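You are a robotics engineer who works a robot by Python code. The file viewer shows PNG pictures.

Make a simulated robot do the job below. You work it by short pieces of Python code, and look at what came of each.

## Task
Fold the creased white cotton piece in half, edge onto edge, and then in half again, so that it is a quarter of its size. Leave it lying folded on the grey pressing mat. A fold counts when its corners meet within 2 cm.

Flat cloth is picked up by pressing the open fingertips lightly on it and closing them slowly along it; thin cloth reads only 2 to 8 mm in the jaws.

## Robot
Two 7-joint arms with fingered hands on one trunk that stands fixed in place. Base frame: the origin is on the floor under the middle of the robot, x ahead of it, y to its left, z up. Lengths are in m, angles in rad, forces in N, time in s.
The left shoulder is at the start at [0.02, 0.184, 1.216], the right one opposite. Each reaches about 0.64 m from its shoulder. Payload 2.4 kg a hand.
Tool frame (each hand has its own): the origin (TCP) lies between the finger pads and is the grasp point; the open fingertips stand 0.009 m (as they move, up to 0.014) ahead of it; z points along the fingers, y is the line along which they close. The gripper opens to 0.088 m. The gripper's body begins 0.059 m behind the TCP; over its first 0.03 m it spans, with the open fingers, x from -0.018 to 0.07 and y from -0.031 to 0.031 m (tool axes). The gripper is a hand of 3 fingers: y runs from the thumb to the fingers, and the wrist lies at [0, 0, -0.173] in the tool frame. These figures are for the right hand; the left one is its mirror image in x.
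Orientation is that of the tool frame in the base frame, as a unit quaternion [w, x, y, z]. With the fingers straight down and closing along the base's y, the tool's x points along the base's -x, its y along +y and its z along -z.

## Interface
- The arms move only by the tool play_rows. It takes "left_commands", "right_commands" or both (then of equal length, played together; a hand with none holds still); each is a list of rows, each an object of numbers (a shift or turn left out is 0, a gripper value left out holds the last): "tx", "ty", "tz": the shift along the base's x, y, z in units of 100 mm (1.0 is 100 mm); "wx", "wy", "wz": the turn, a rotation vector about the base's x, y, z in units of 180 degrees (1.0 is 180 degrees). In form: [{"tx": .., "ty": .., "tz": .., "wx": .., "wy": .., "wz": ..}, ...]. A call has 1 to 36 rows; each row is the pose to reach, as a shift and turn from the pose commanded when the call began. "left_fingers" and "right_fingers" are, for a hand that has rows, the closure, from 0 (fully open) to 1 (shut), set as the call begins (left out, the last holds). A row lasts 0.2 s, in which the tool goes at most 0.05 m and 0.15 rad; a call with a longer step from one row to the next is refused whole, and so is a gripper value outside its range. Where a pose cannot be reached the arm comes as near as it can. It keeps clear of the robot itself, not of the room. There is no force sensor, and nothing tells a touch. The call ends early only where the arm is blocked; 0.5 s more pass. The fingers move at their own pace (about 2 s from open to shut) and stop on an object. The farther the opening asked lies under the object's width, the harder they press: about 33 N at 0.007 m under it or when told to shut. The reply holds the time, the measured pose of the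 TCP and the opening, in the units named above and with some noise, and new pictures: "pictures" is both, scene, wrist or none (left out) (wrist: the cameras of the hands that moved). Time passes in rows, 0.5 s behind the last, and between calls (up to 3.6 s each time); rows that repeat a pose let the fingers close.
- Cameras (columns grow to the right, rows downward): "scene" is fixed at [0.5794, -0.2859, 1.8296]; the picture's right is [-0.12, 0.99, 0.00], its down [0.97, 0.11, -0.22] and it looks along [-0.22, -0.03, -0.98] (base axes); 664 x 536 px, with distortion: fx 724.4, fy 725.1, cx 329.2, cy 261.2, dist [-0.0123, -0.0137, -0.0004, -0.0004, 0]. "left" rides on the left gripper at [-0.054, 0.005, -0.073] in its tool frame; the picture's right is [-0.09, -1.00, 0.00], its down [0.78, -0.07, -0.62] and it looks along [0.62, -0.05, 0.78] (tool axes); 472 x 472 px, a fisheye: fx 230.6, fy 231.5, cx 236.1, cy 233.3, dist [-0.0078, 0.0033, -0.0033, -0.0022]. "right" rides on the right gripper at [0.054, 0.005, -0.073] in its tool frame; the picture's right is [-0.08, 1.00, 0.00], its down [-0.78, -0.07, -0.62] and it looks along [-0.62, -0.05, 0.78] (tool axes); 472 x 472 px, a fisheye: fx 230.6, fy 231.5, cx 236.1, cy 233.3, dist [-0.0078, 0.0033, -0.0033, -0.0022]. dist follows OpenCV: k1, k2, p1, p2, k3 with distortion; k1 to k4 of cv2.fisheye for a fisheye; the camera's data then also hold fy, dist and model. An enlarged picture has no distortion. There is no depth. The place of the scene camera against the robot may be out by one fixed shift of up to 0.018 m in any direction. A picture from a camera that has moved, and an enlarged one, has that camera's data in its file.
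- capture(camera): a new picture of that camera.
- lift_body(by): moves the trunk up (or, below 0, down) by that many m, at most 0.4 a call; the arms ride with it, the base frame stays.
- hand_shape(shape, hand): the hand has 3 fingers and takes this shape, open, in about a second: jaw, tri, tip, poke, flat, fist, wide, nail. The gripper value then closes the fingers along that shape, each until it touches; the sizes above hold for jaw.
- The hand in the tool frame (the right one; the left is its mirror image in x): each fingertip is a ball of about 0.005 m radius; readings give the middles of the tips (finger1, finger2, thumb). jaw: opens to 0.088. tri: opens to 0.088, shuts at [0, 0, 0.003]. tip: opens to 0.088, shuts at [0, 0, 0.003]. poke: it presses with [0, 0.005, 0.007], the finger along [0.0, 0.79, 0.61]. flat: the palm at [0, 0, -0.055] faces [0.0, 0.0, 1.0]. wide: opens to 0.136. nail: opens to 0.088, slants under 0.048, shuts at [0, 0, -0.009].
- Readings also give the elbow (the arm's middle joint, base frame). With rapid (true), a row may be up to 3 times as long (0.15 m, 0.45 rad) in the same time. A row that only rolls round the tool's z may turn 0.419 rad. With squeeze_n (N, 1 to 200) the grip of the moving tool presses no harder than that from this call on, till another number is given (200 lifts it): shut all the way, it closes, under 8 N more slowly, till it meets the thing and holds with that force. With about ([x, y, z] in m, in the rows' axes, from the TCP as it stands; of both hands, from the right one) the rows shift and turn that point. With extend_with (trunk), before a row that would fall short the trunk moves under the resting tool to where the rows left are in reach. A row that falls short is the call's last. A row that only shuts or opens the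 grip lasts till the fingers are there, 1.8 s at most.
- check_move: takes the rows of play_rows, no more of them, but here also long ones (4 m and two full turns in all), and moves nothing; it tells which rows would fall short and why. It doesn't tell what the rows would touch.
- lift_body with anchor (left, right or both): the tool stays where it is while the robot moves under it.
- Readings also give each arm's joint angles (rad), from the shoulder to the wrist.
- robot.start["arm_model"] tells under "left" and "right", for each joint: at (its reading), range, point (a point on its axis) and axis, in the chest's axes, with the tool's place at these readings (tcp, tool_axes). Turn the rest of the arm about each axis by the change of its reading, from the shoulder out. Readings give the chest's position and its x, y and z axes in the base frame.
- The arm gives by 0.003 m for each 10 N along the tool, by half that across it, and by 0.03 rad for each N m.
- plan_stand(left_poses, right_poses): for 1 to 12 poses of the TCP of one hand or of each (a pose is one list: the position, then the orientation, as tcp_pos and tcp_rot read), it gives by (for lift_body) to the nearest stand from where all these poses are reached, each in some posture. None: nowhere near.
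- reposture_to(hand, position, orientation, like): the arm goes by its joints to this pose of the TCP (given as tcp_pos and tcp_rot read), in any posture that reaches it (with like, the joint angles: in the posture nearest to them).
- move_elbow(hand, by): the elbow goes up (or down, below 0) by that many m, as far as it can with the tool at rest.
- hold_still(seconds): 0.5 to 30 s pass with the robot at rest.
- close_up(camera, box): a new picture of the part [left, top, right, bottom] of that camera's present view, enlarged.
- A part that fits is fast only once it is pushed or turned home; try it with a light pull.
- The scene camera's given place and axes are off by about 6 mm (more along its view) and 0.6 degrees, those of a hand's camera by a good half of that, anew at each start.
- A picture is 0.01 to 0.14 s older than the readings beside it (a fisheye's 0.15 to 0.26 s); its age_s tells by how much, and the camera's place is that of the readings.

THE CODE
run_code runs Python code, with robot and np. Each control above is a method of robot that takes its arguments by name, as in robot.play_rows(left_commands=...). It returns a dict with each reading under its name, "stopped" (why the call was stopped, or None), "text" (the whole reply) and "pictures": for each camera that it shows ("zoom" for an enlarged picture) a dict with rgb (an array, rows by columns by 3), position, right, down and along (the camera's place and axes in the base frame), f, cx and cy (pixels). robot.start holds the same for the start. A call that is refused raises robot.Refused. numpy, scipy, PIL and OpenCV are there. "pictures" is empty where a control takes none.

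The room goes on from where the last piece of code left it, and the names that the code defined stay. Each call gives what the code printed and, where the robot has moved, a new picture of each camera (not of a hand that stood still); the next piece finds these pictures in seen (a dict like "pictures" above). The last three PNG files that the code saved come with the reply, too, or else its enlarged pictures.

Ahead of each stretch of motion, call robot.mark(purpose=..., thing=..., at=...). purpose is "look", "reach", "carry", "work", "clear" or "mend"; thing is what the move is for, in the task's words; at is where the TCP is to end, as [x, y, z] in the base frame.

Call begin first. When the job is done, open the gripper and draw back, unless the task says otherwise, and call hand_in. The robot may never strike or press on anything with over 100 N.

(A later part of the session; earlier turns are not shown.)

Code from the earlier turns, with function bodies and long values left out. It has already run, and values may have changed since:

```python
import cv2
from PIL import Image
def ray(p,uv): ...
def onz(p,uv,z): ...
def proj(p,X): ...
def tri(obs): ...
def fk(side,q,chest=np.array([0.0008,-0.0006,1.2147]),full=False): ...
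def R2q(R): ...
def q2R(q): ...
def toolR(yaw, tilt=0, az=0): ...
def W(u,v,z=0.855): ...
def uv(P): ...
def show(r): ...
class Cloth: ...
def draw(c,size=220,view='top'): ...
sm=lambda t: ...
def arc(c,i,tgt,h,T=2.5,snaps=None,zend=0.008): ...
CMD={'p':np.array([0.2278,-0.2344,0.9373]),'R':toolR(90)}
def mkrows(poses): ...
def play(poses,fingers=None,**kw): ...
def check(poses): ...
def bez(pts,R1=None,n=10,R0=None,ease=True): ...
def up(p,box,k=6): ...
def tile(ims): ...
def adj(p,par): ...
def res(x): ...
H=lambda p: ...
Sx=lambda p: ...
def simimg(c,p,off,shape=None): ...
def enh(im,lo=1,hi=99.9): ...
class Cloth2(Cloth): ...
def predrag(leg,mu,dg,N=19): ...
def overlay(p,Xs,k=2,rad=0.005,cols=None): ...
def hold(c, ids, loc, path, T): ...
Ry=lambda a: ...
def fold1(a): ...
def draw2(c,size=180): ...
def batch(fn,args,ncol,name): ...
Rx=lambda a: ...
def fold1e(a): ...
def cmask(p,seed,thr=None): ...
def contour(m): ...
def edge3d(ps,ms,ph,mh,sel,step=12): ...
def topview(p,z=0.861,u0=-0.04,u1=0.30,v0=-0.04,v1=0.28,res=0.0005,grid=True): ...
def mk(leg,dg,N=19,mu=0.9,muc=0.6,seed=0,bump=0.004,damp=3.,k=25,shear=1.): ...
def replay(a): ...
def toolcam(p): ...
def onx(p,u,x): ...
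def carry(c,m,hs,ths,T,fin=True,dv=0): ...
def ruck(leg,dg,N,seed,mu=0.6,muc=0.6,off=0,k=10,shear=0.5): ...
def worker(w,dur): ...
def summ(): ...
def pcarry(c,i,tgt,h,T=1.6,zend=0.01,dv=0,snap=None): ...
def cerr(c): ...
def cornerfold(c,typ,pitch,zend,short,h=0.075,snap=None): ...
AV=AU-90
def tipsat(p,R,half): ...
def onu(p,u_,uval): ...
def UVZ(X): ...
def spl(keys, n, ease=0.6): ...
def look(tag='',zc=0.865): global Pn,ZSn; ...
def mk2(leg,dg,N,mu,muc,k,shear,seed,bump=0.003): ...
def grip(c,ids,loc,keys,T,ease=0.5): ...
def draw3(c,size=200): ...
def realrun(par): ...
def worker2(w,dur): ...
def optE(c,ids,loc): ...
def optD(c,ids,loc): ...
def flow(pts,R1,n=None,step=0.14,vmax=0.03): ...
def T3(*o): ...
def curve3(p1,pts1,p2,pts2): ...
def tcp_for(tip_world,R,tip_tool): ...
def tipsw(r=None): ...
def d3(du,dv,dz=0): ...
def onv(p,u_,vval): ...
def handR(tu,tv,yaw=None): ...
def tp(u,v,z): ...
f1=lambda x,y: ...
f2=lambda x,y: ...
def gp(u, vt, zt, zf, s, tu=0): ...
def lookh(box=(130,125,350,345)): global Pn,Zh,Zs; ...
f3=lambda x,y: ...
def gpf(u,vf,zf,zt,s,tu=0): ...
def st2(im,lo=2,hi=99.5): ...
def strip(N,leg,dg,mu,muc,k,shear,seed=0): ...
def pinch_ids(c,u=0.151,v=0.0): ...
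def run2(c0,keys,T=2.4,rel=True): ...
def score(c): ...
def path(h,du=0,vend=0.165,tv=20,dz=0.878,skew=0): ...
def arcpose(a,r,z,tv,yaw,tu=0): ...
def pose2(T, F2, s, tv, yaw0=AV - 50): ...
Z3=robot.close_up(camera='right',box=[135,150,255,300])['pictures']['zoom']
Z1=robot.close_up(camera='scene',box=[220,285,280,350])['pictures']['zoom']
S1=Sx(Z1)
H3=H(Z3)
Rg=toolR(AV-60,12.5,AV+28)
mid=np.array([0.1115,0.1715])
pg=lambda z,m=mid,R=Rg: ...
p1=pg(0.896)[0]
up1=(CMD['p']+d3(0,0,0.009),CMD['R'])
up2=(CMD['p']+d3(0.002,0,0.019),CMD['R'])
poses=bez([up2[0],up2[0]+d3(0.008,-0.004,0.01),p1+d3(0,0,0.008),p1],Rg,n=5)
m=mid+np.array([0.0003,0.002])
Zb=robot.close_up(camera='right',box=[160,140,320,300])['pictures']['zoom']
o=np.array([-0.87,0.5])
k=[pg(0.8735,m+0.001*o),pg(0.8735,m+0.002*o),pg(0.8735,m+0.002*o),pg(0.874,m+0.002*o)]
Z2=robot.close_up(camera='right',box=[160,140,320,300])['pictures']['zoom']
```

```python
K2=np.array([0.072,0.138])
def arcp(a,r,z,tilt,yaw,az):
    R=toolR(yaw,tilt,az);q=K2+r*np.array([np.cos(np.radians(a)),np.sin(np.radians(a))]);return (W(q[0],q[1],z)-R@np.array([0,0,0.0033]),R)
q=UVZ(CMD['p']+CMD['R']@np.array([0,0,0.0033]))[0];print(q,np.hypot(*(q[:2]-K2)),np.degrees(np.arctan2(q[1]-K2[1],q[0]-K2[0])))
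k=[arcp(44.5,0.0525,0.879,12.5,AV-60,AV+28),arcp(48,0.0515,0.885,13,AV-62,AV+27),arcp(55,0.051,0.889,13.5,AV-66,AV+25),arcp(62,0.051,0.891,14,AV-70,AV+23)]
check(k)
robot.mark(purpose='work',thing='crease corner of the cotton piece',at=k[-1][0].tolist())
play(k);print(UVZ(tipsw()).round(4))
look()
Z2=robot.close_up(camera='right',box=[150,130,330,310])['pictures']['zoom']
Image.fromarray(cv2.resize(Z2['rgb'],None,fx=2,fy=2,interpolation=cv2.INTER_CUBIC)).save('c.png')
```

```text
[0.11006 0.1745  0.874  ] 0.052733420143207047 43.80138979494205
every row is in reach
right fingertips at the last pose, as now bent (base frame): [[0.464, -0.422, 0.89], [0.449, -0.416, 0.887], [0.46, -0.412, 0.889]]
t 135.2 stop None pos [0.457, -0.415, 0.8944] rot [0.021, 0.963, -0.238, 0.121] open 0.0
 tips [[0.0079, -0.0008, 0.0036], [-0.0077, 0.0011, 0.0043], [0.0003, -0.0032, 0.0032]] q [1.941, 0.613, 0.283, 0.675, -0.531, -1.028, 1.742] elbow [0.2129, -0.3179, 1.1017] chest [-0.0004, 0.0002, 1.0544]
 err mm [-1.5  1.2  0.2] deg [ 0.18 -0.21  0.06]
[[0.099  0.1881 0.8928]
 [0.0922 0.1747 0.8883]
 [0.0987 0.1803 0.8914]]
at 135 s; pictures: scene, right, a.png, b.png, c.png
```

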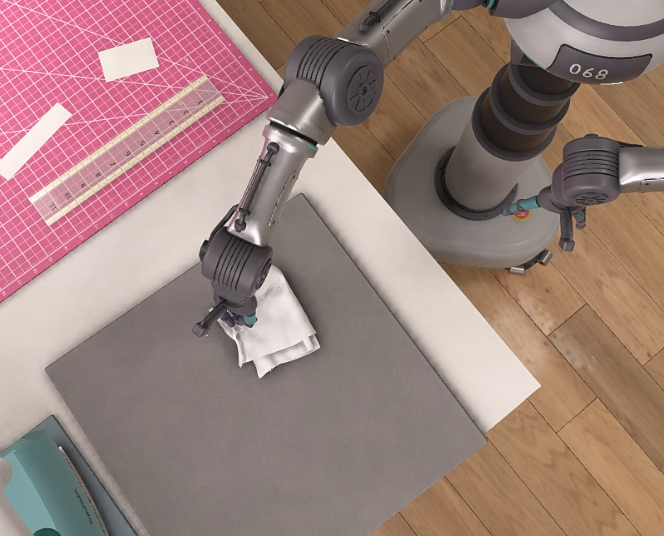

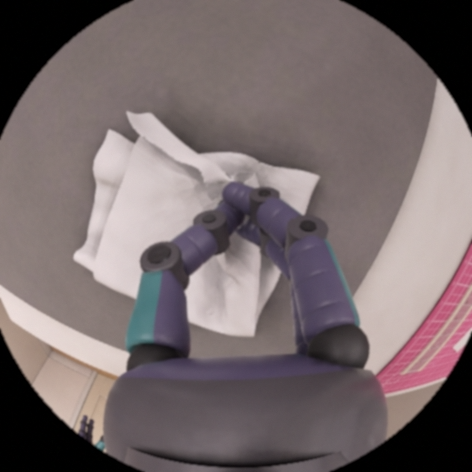

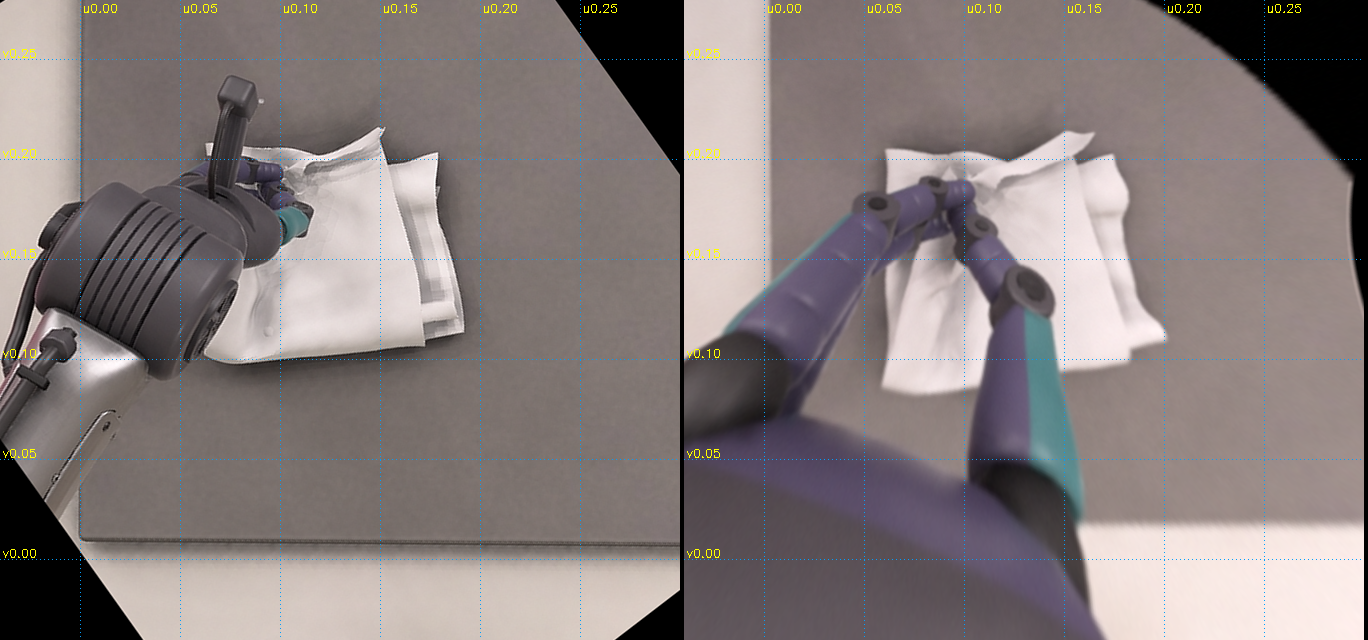

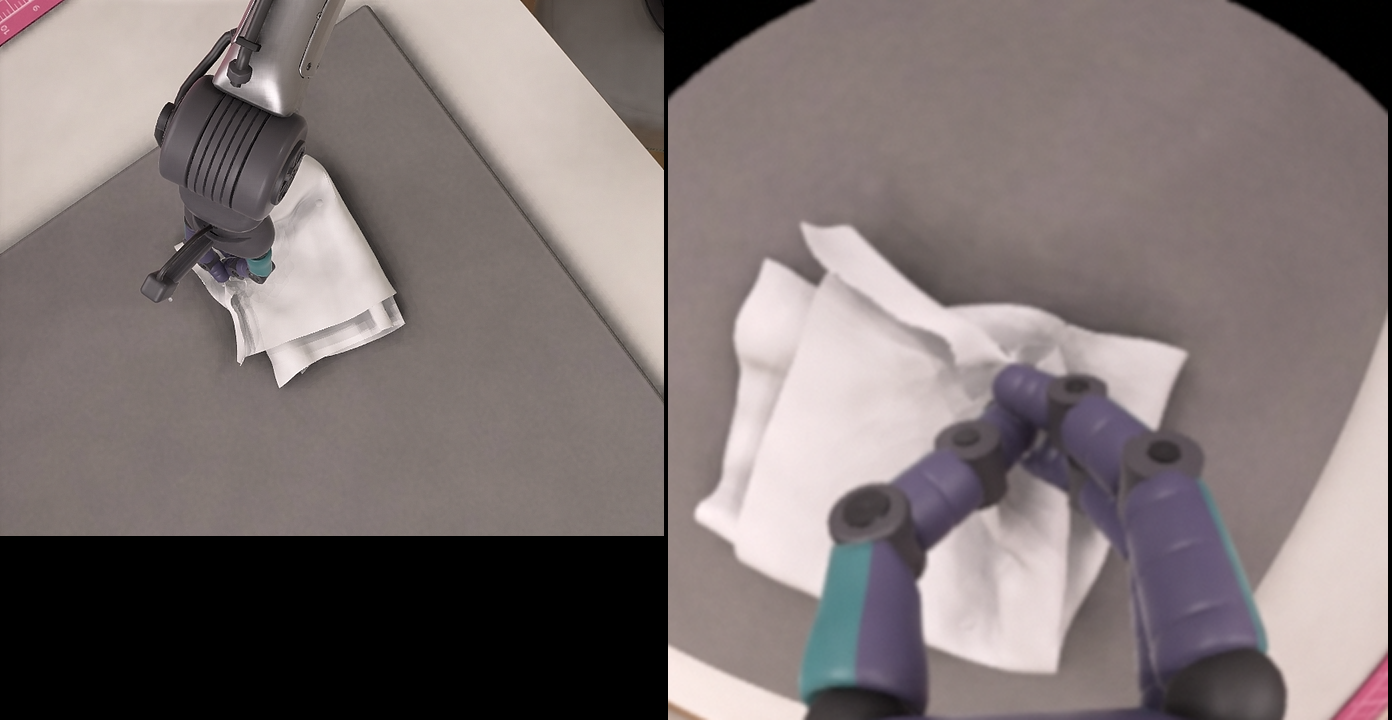

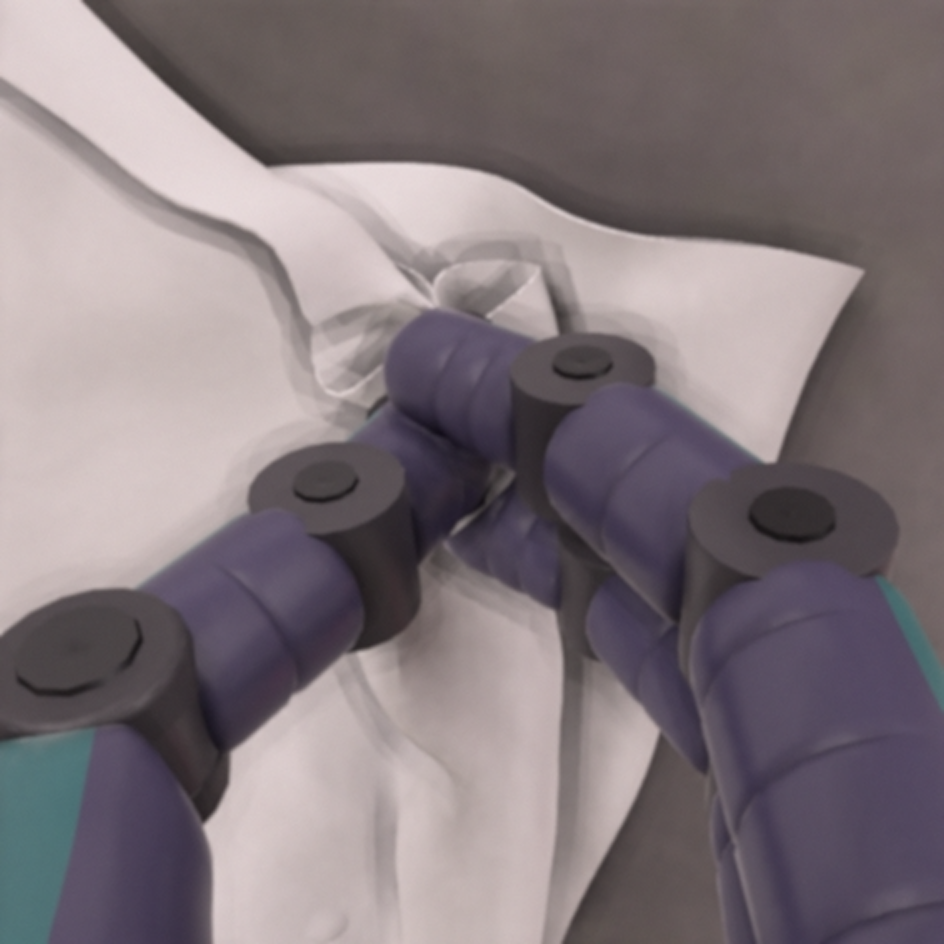

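```python
def pp(u,v,z,tilt,yaw,az):
    R=toolR(yaw,tilt,az);return (W(u,v,z)-R@np.array([0,0,0.0033]),R)
k=[pp(0.094,0.183,0.896,14,AV-72,AV+22),pp(0.090,0.1825,0.902,14,AV-75,AV+21),pp(0.085,0.182,0.905,14,AV-78,AV+20),pp(0.081,0.182,0.904,14,AV-80,AV+19)]
check(k)
robot.mark(purpose='work',thing='crease corner of the cotton piece',at=k[-1][0].tolist())
play(k);print(UVZ(tipsw()).round(4))
look()
Z2=robot.close_up(camera='right',box=[130,110,330,310])['pictures']['zoom']
Image.fromarray(cv2.resize(Z2['rgb'],None,fx=2,fy=2,interpolation=cv2.INTER_CUBIC)).save('c.png')
```

```text
every row is in reach
right fingertips at the last pose, as now bent (base frame): [[0.452, -0.43, 0.905], [0.438, -0.423, 0.901], [0.447, -0.423, 0.904]]
t 136.5 stop None pos [0.4453, -0.425, 0.9058] rot [0.021, 0.939, -0.322, 0.119] open 0.0
 tips [[0.0079, -0.0008, 0.0036], [-0.0077, 0.0011, 0.0043], [0.0003, -0.0032, 0.0032]] q [2.03, 0.635, 0.209, 0.754, -0.531, -1.025, 1.911] elbow [0.2046, -0.3206, 1.1191] chest [-0.0005, 0.0002, 1.0544]
 err mm [-1.5  0.4 -1.4] deg [ 0.04  0.11 -0.06]
[[0.0823 0.1882 0.9042]
 [0.0779 0.1737 0.8998]
 [0.0834 0.1804 0.9029]]
at 137 s; pictures: scene, right, a.png, b.png, c.png
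```

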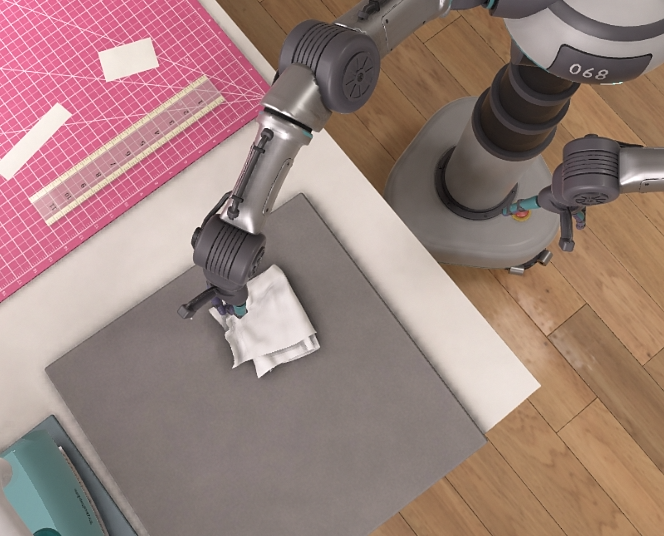

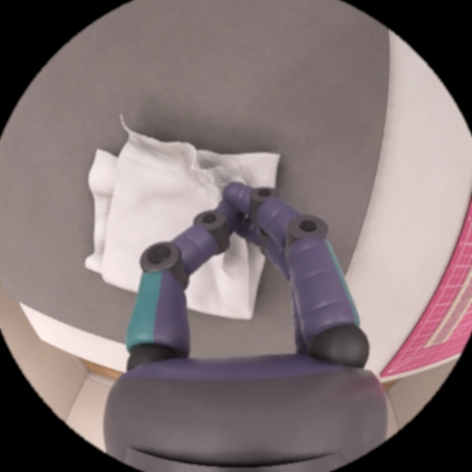

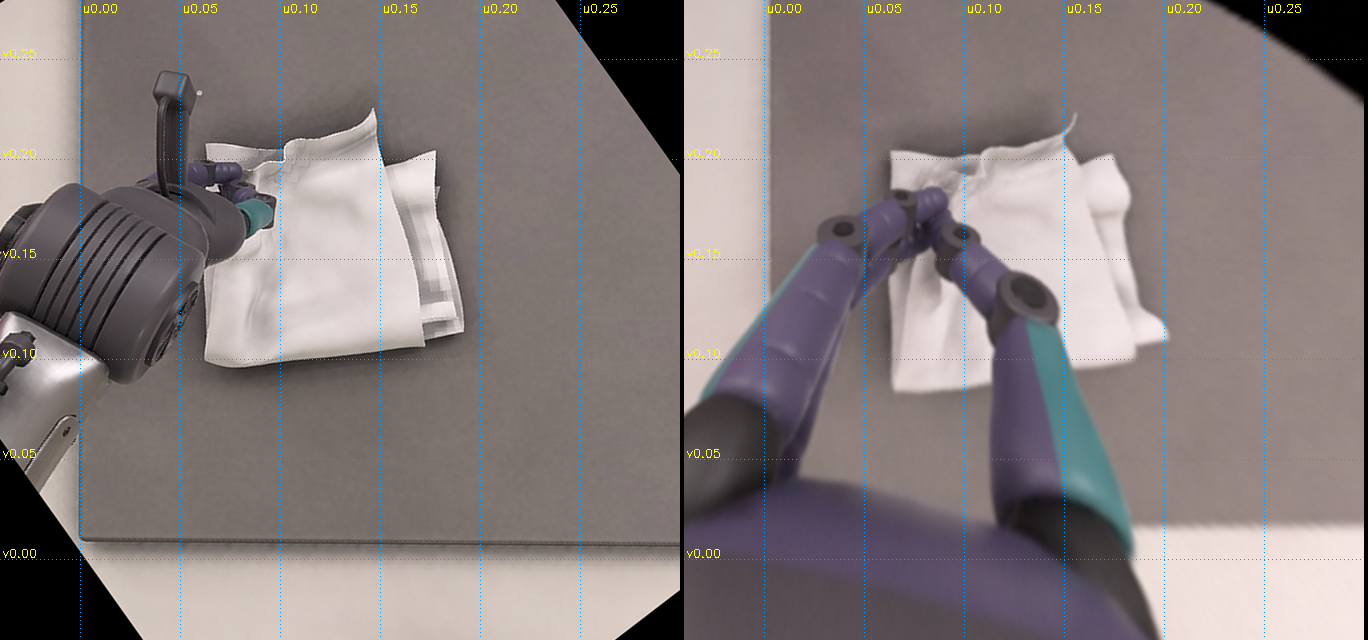

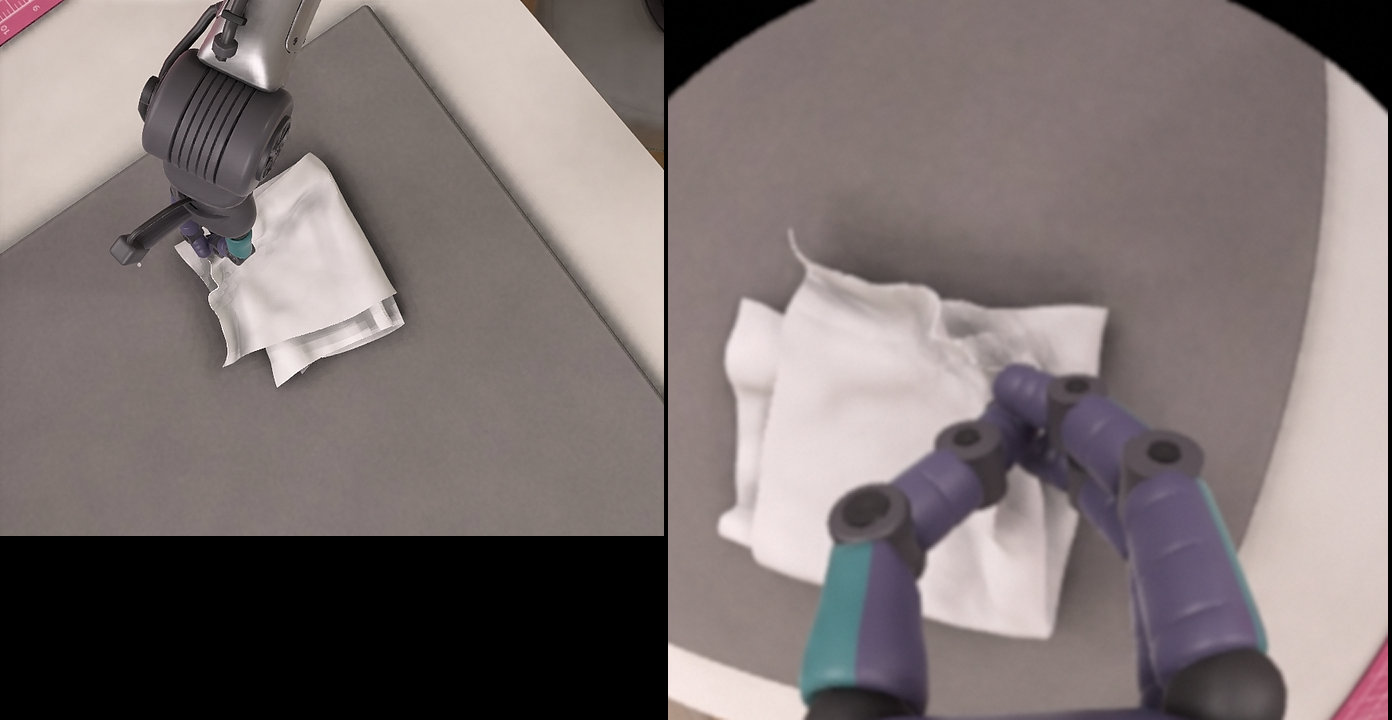

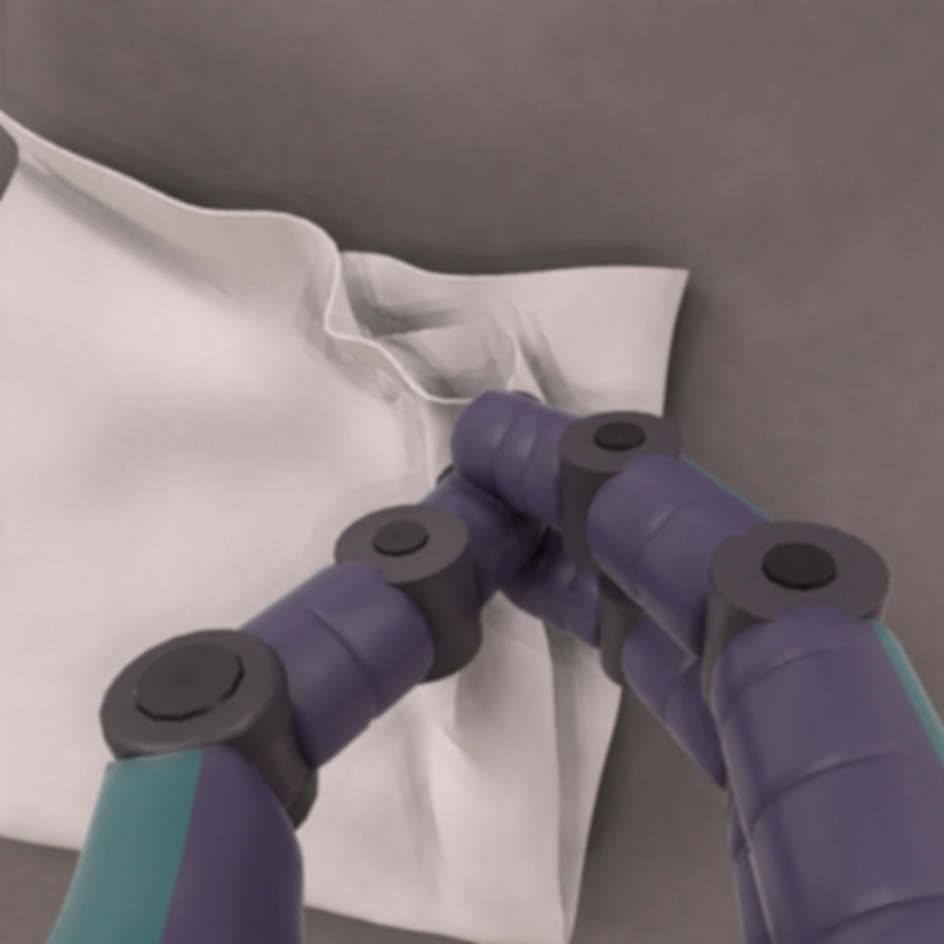

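```python
k=[pp(0.077,0.183,0.900,14.5,AV-82,AV+18),pp(0.072,0.185,0.894,15,AV-84,AV+17),pp(0.068,0.187,0.888,15,AV-86,AV+17),pp(0.068,0.188,0.884,15,AV-87,AV+17)]
check(k)
robot.mark(purpose='work',thing='crease corner of the cotton piece',at=k[-1][0].tolist())
play(k);print(UVZ(tipsw()).round(4))
look()
Z2=robot.close_up(camera='right',box=[130,110,330,310])['pictures']['zoom']
Image.fromarray(cv2.resize(Z2['rgb'],None,fx=2,fy=2,interpolation=cv2.INTER_CUBIC)).save('c.png')
```

```text
every row is in reach
right fingertips at the last pose, as now bent (base frame): [[0.446, -0.444, 0.885], [0.433, -0.435, 0.881], [0.442, -0.437, 0.884]]
t 137.9 stop None pos [0.4394, -0.4385, 0.8858] rot [0.018, 0.917, -0.377, 0.13] open 0.0
 tips [[0.0079, -0.0008, 0.0036], [-0.0077, 0.0011, 0.0043], [0.0003, -0.0032, 0.0032]] q [1.998, 0.684, 0.237, 0.787, -0.583, -0.949, 2.033] elbow [0.2023, -0.3327, 1.1096] chest [-0.0005, 0.0001, 1.0548]
 err mm [-1.7  0.  -1.4] deg [ 0.06 -0.13  0.11]
[[0.0679 0.1945 0.8844]
 [0.0654 0.1797 0.8796]
 [0.0699 0.1869 0.883 ]]
at 138 s; pictures: scene, right, a.png, b.png, c.png
```

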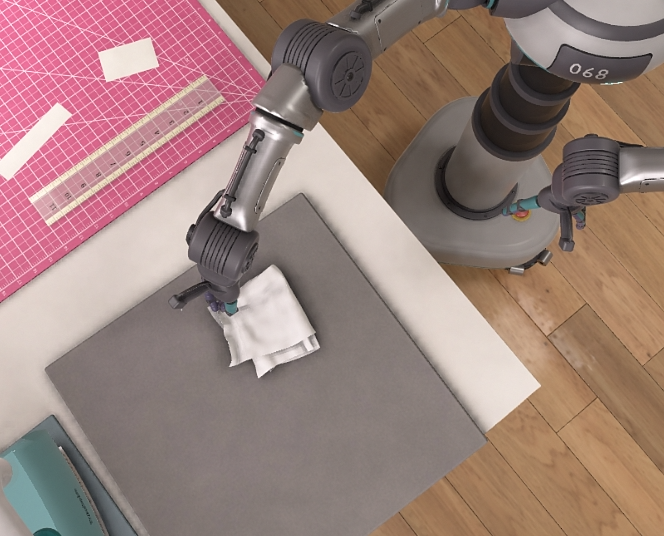

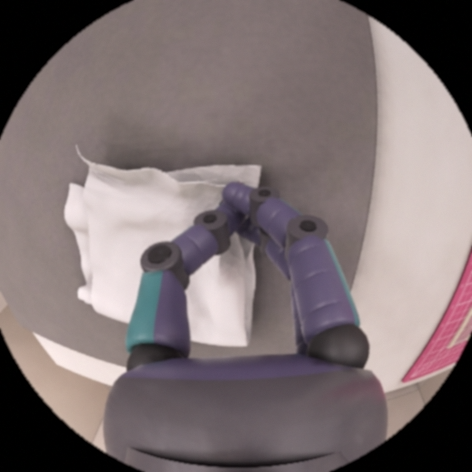

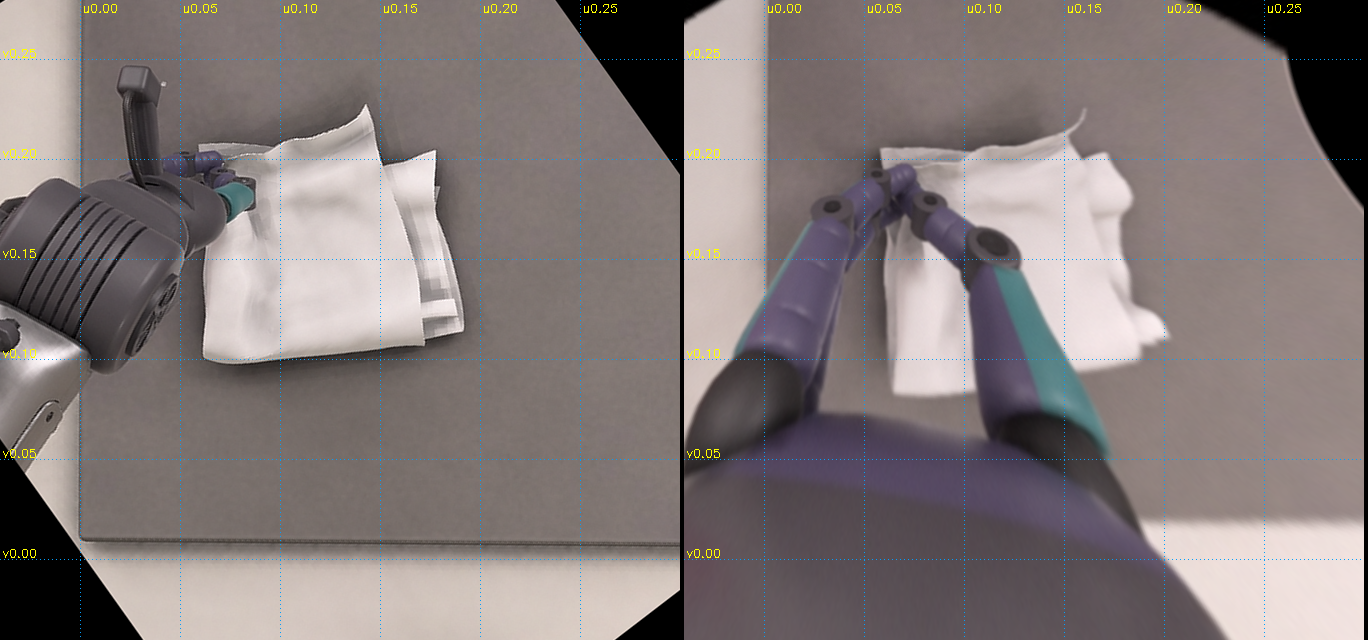

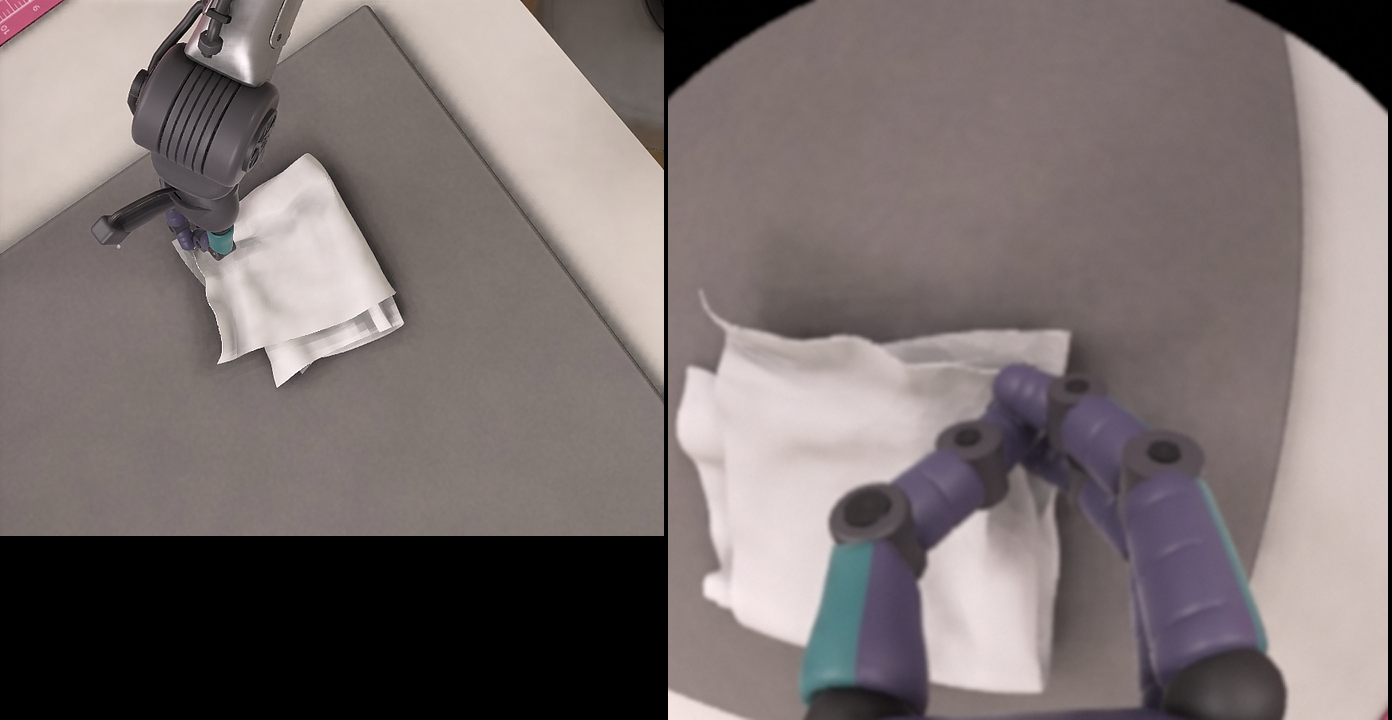

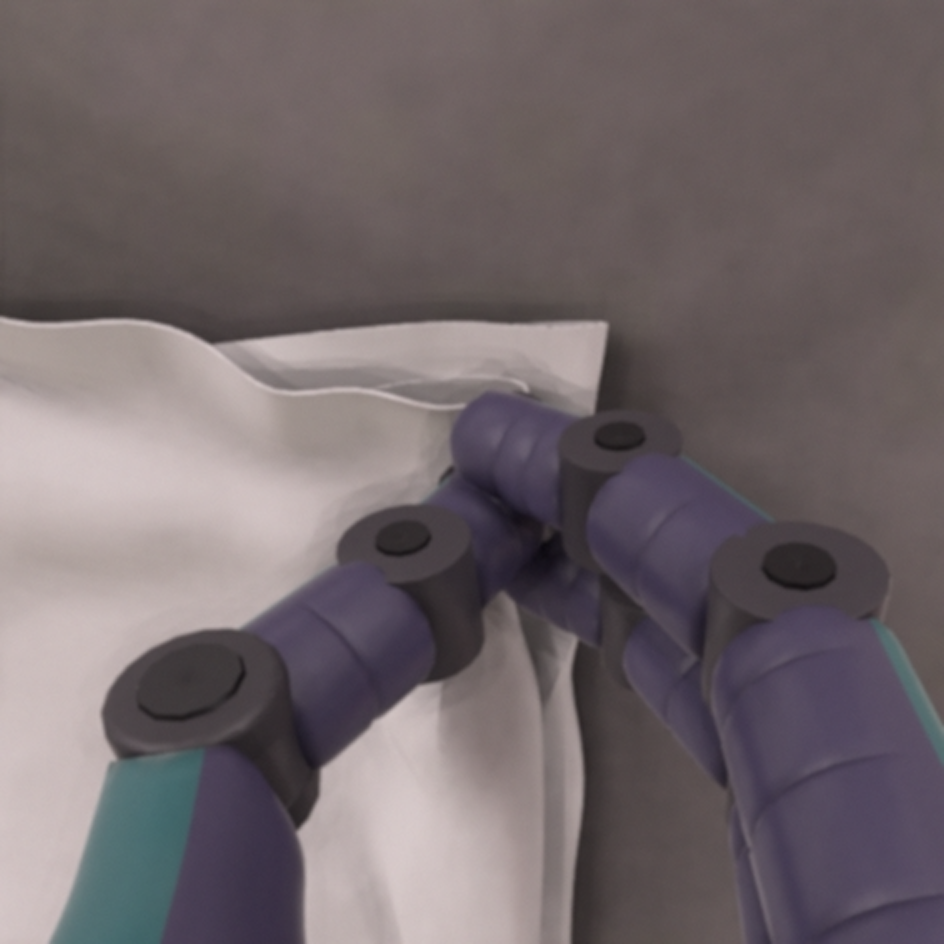

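```python
k=[pp(0.065,0.190,0.8845,15.5,AV-88,AV+17),pp(0.062,0.192,0.884,16,AV-88,AV+17)]
robot.mark(purpose='work',thing='crease corner of the cotton piece',at=k[-1][0].tolist())
play(k);print(UVZ(tipsw()).round(4))
k=[pp(0.061,0.192,0.8843,16,AV-88,AV+17),pp(0.060,0.192,0.885,16,AV-88,AV+17),pp(0.059,0.192,0.887,16,AV-88,AV+17),pp(0.059,0.192,0.892,16,AV-88,AV+17),pp(0.060,0.191,0.902,16,AV-88,AV+17)]
robot.mark(purpose='clear',thing='crease corner of the cotton piece',at=k[-1][0].tolist())
play(k,fingers=0.6);print(UVZ(tipsw()).round(4))
look()
Z2=robot.close_up(camera='right',box=[130,110,330,310])['pictures']['zoom']
Image.fromarray(cv2.resize(Z2['rgb'],None,fx=2,fy=2,interpolation=cv2.INTER_CUBIC)).save('c.png')
```

```text
t 138.6 stop None pos [0.4369, -0.4453, 0.8874] rot [0.018, 0.913, -0.384, 0.137] open 0.0
 tips [[0.0079, -0.0008, 0.0036], [-0.0077, 0.0011, 0.0043], [0.0003, -0.0032, 0.0032]] q [2.011, 0.7, 0.225, 0.799, -0.588, -0.927, 2.04] elbow [0.1982, -0.3319, 1.1133] chest [-0.0005, 0.0002, 1.0548]
 err mm [-2.4  0.2  0.2] deg [0.14 0.05 0.19]
[[0.0614 0.1979 0.8861]
 [0.0591 0.1831 0.8812]
 [0.0635 0.1903 0.8846]]
t 140.0 stop None pos [0.4355, -0.4461, 0.9037] rot [0.018, 0.913, -0.384, 0.136] open 0.0346
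 tips [[0.0078, 0.0228, 0.0022], [-0.0084, 0.0227, 0.0033], [0.0007, -0.0226, 0.0029]] q [2.068, 0.698, 0.206, 0.81, -0.592, -0.965, 2.039] elbow [0.1976, -0.3336, 1.1222] chest [-0.0005, 0.0002, 1.0548]
 err mm [-1.7  0.  -1.5] deg [0.18 0.16 0.18]
[[0.0362 0.1982 0.902 ]
 [0.0359 0.1828 0.8967]
 [0.0813 0.1894 0.9027]]
at 140 s; pictures: scene, right, a.png, b.png, c.png
```

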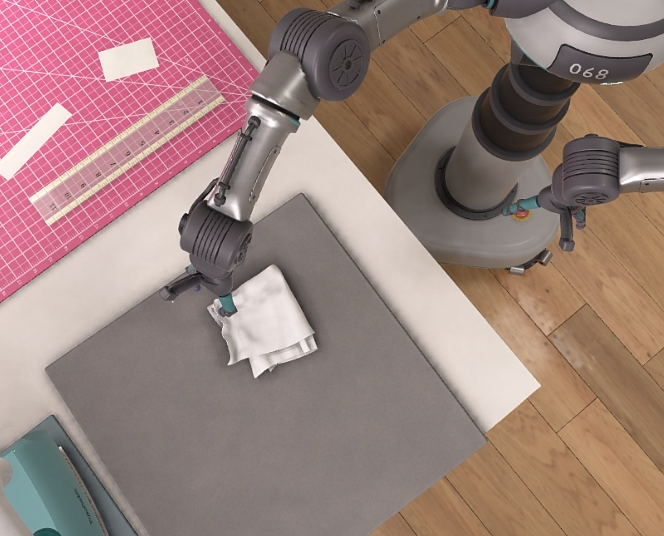

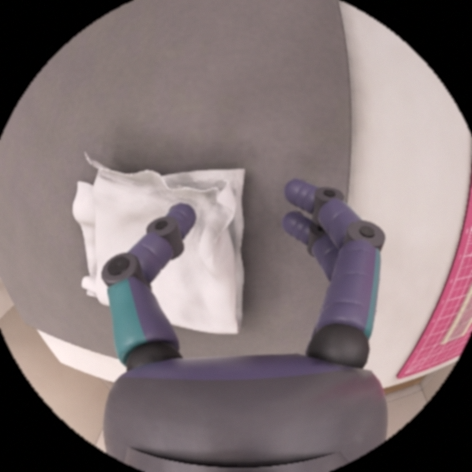

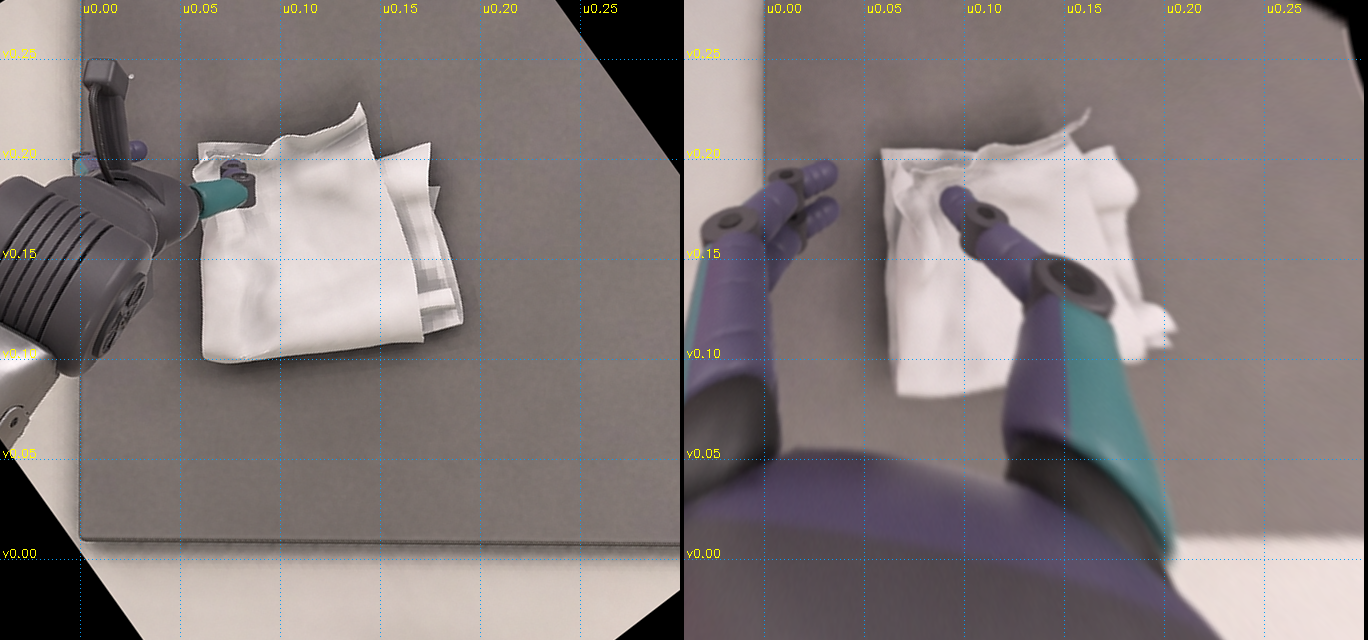

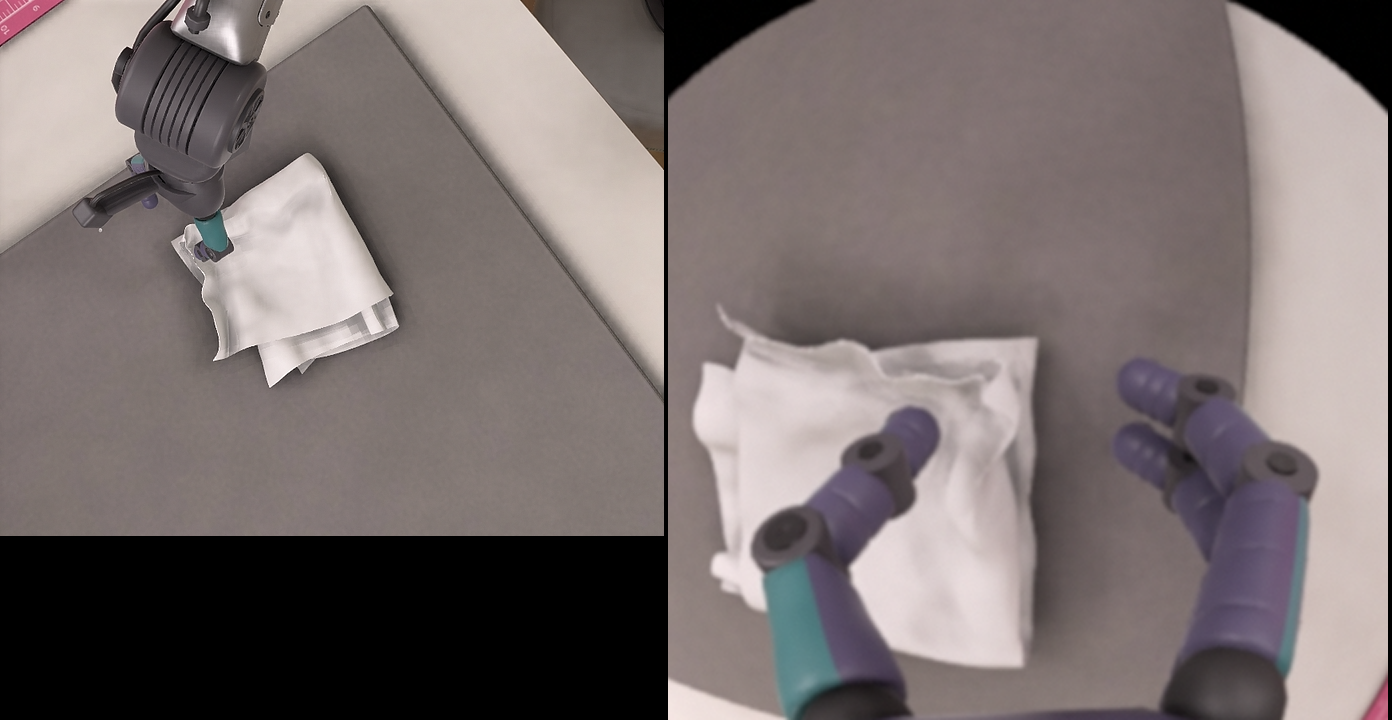

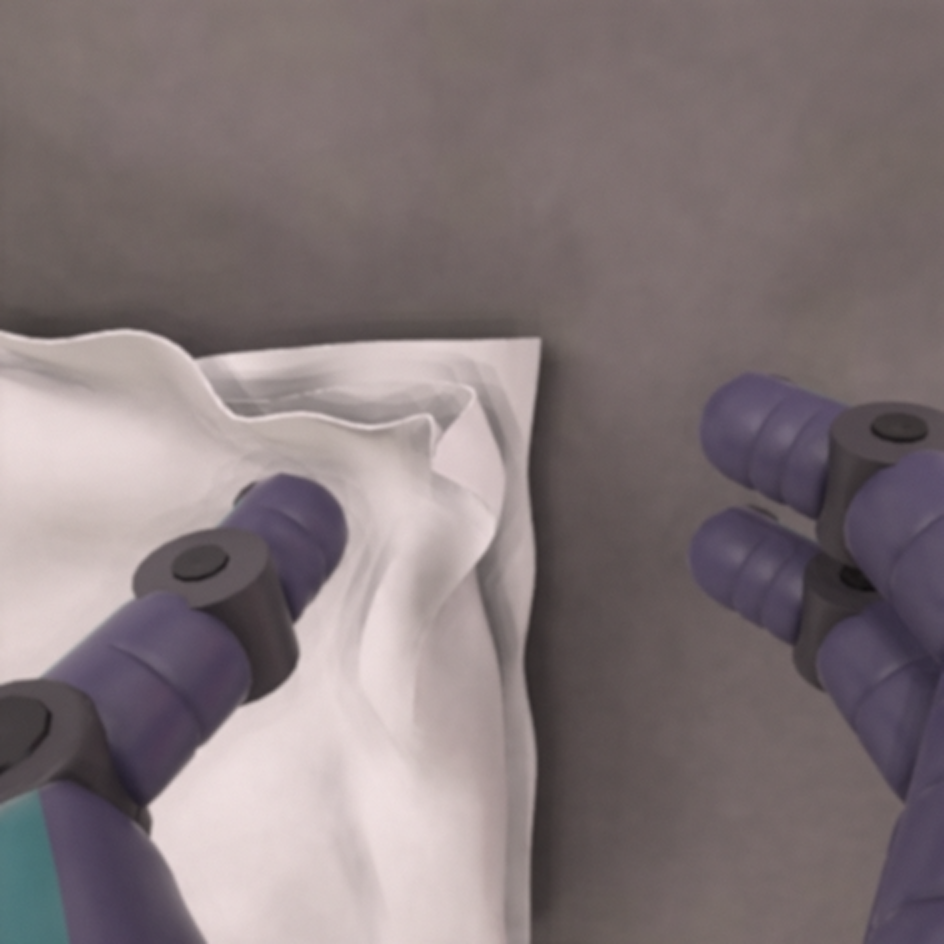

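```python
tt=np.array([0.0005,-0.0226,0.003])
R1=handR(5,23,AV)
p1=tcp_for(W(0.160,0.143,0.897),R1,tt)
poses=bez([CMD['p'],CMD['p']+d3(0.015,-0.01,0.025),p1+d3(-0.015,0,0.025),p1],R1,n=13)
print(UVZ(np.array([p+R@tt for p,R in poses])).round(4)[:,2])
check(poses)
robot.mark(purpose='reach',thing='flap of the cotton piece',at=p1.tolist())
play(poses);print(UVZ(tipsw()).round(4))
look()
Z2=robot.close_up(camera='right',box=[110,120,340,300])['pictures']['zoom']
Image.fromarray(cv2.resize(Z2['rgb'],None,fx=2,fy=2,interpolation=cv2.INTER_CUBIC)).save('c.png')
```

```text
[0.9069 0.9101 0.9134 0.9161 0.9179 0.9186 0.918  0.916  0.913  0.9091
 0.9048 0.9006 0.897 ]
every row is in reach
right fingertips at the last pose, as now bent (base frame): [[0.511, -0.37, 0.915], [0.5, -0.381, 0.914], [0.477, -0.344, 0.897]]
t 143.1 stop None pos [0.4912, -0.3591, 0.9084] rot [0.172, 0.91, 0.362, 0.11] open 0.0346
 tips [[0.0078, 0.0228, 0.0022], [-0.0084, 0.0227, 0.0033], [0.0007, -0.0226, 0.0029]] q [2.019, 0.522, 0.401, 0.913, -0.922, -0.876, 0.927] elbow [0.2195, -0.2928, 1.1275] chest [0.0002, 0.0003, 1.0564]
 err mm [-1.2 -0.2 -0.1] deg [-0.25  0.13  0.11]
[[0.1662 0.1835 0.9159]
 [0.1502 0.1844 0.9136]
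 [0.1591 0.1423 0.8969]]
at 143 s; pictures: scene, right, a.png, b.png, c.png
```

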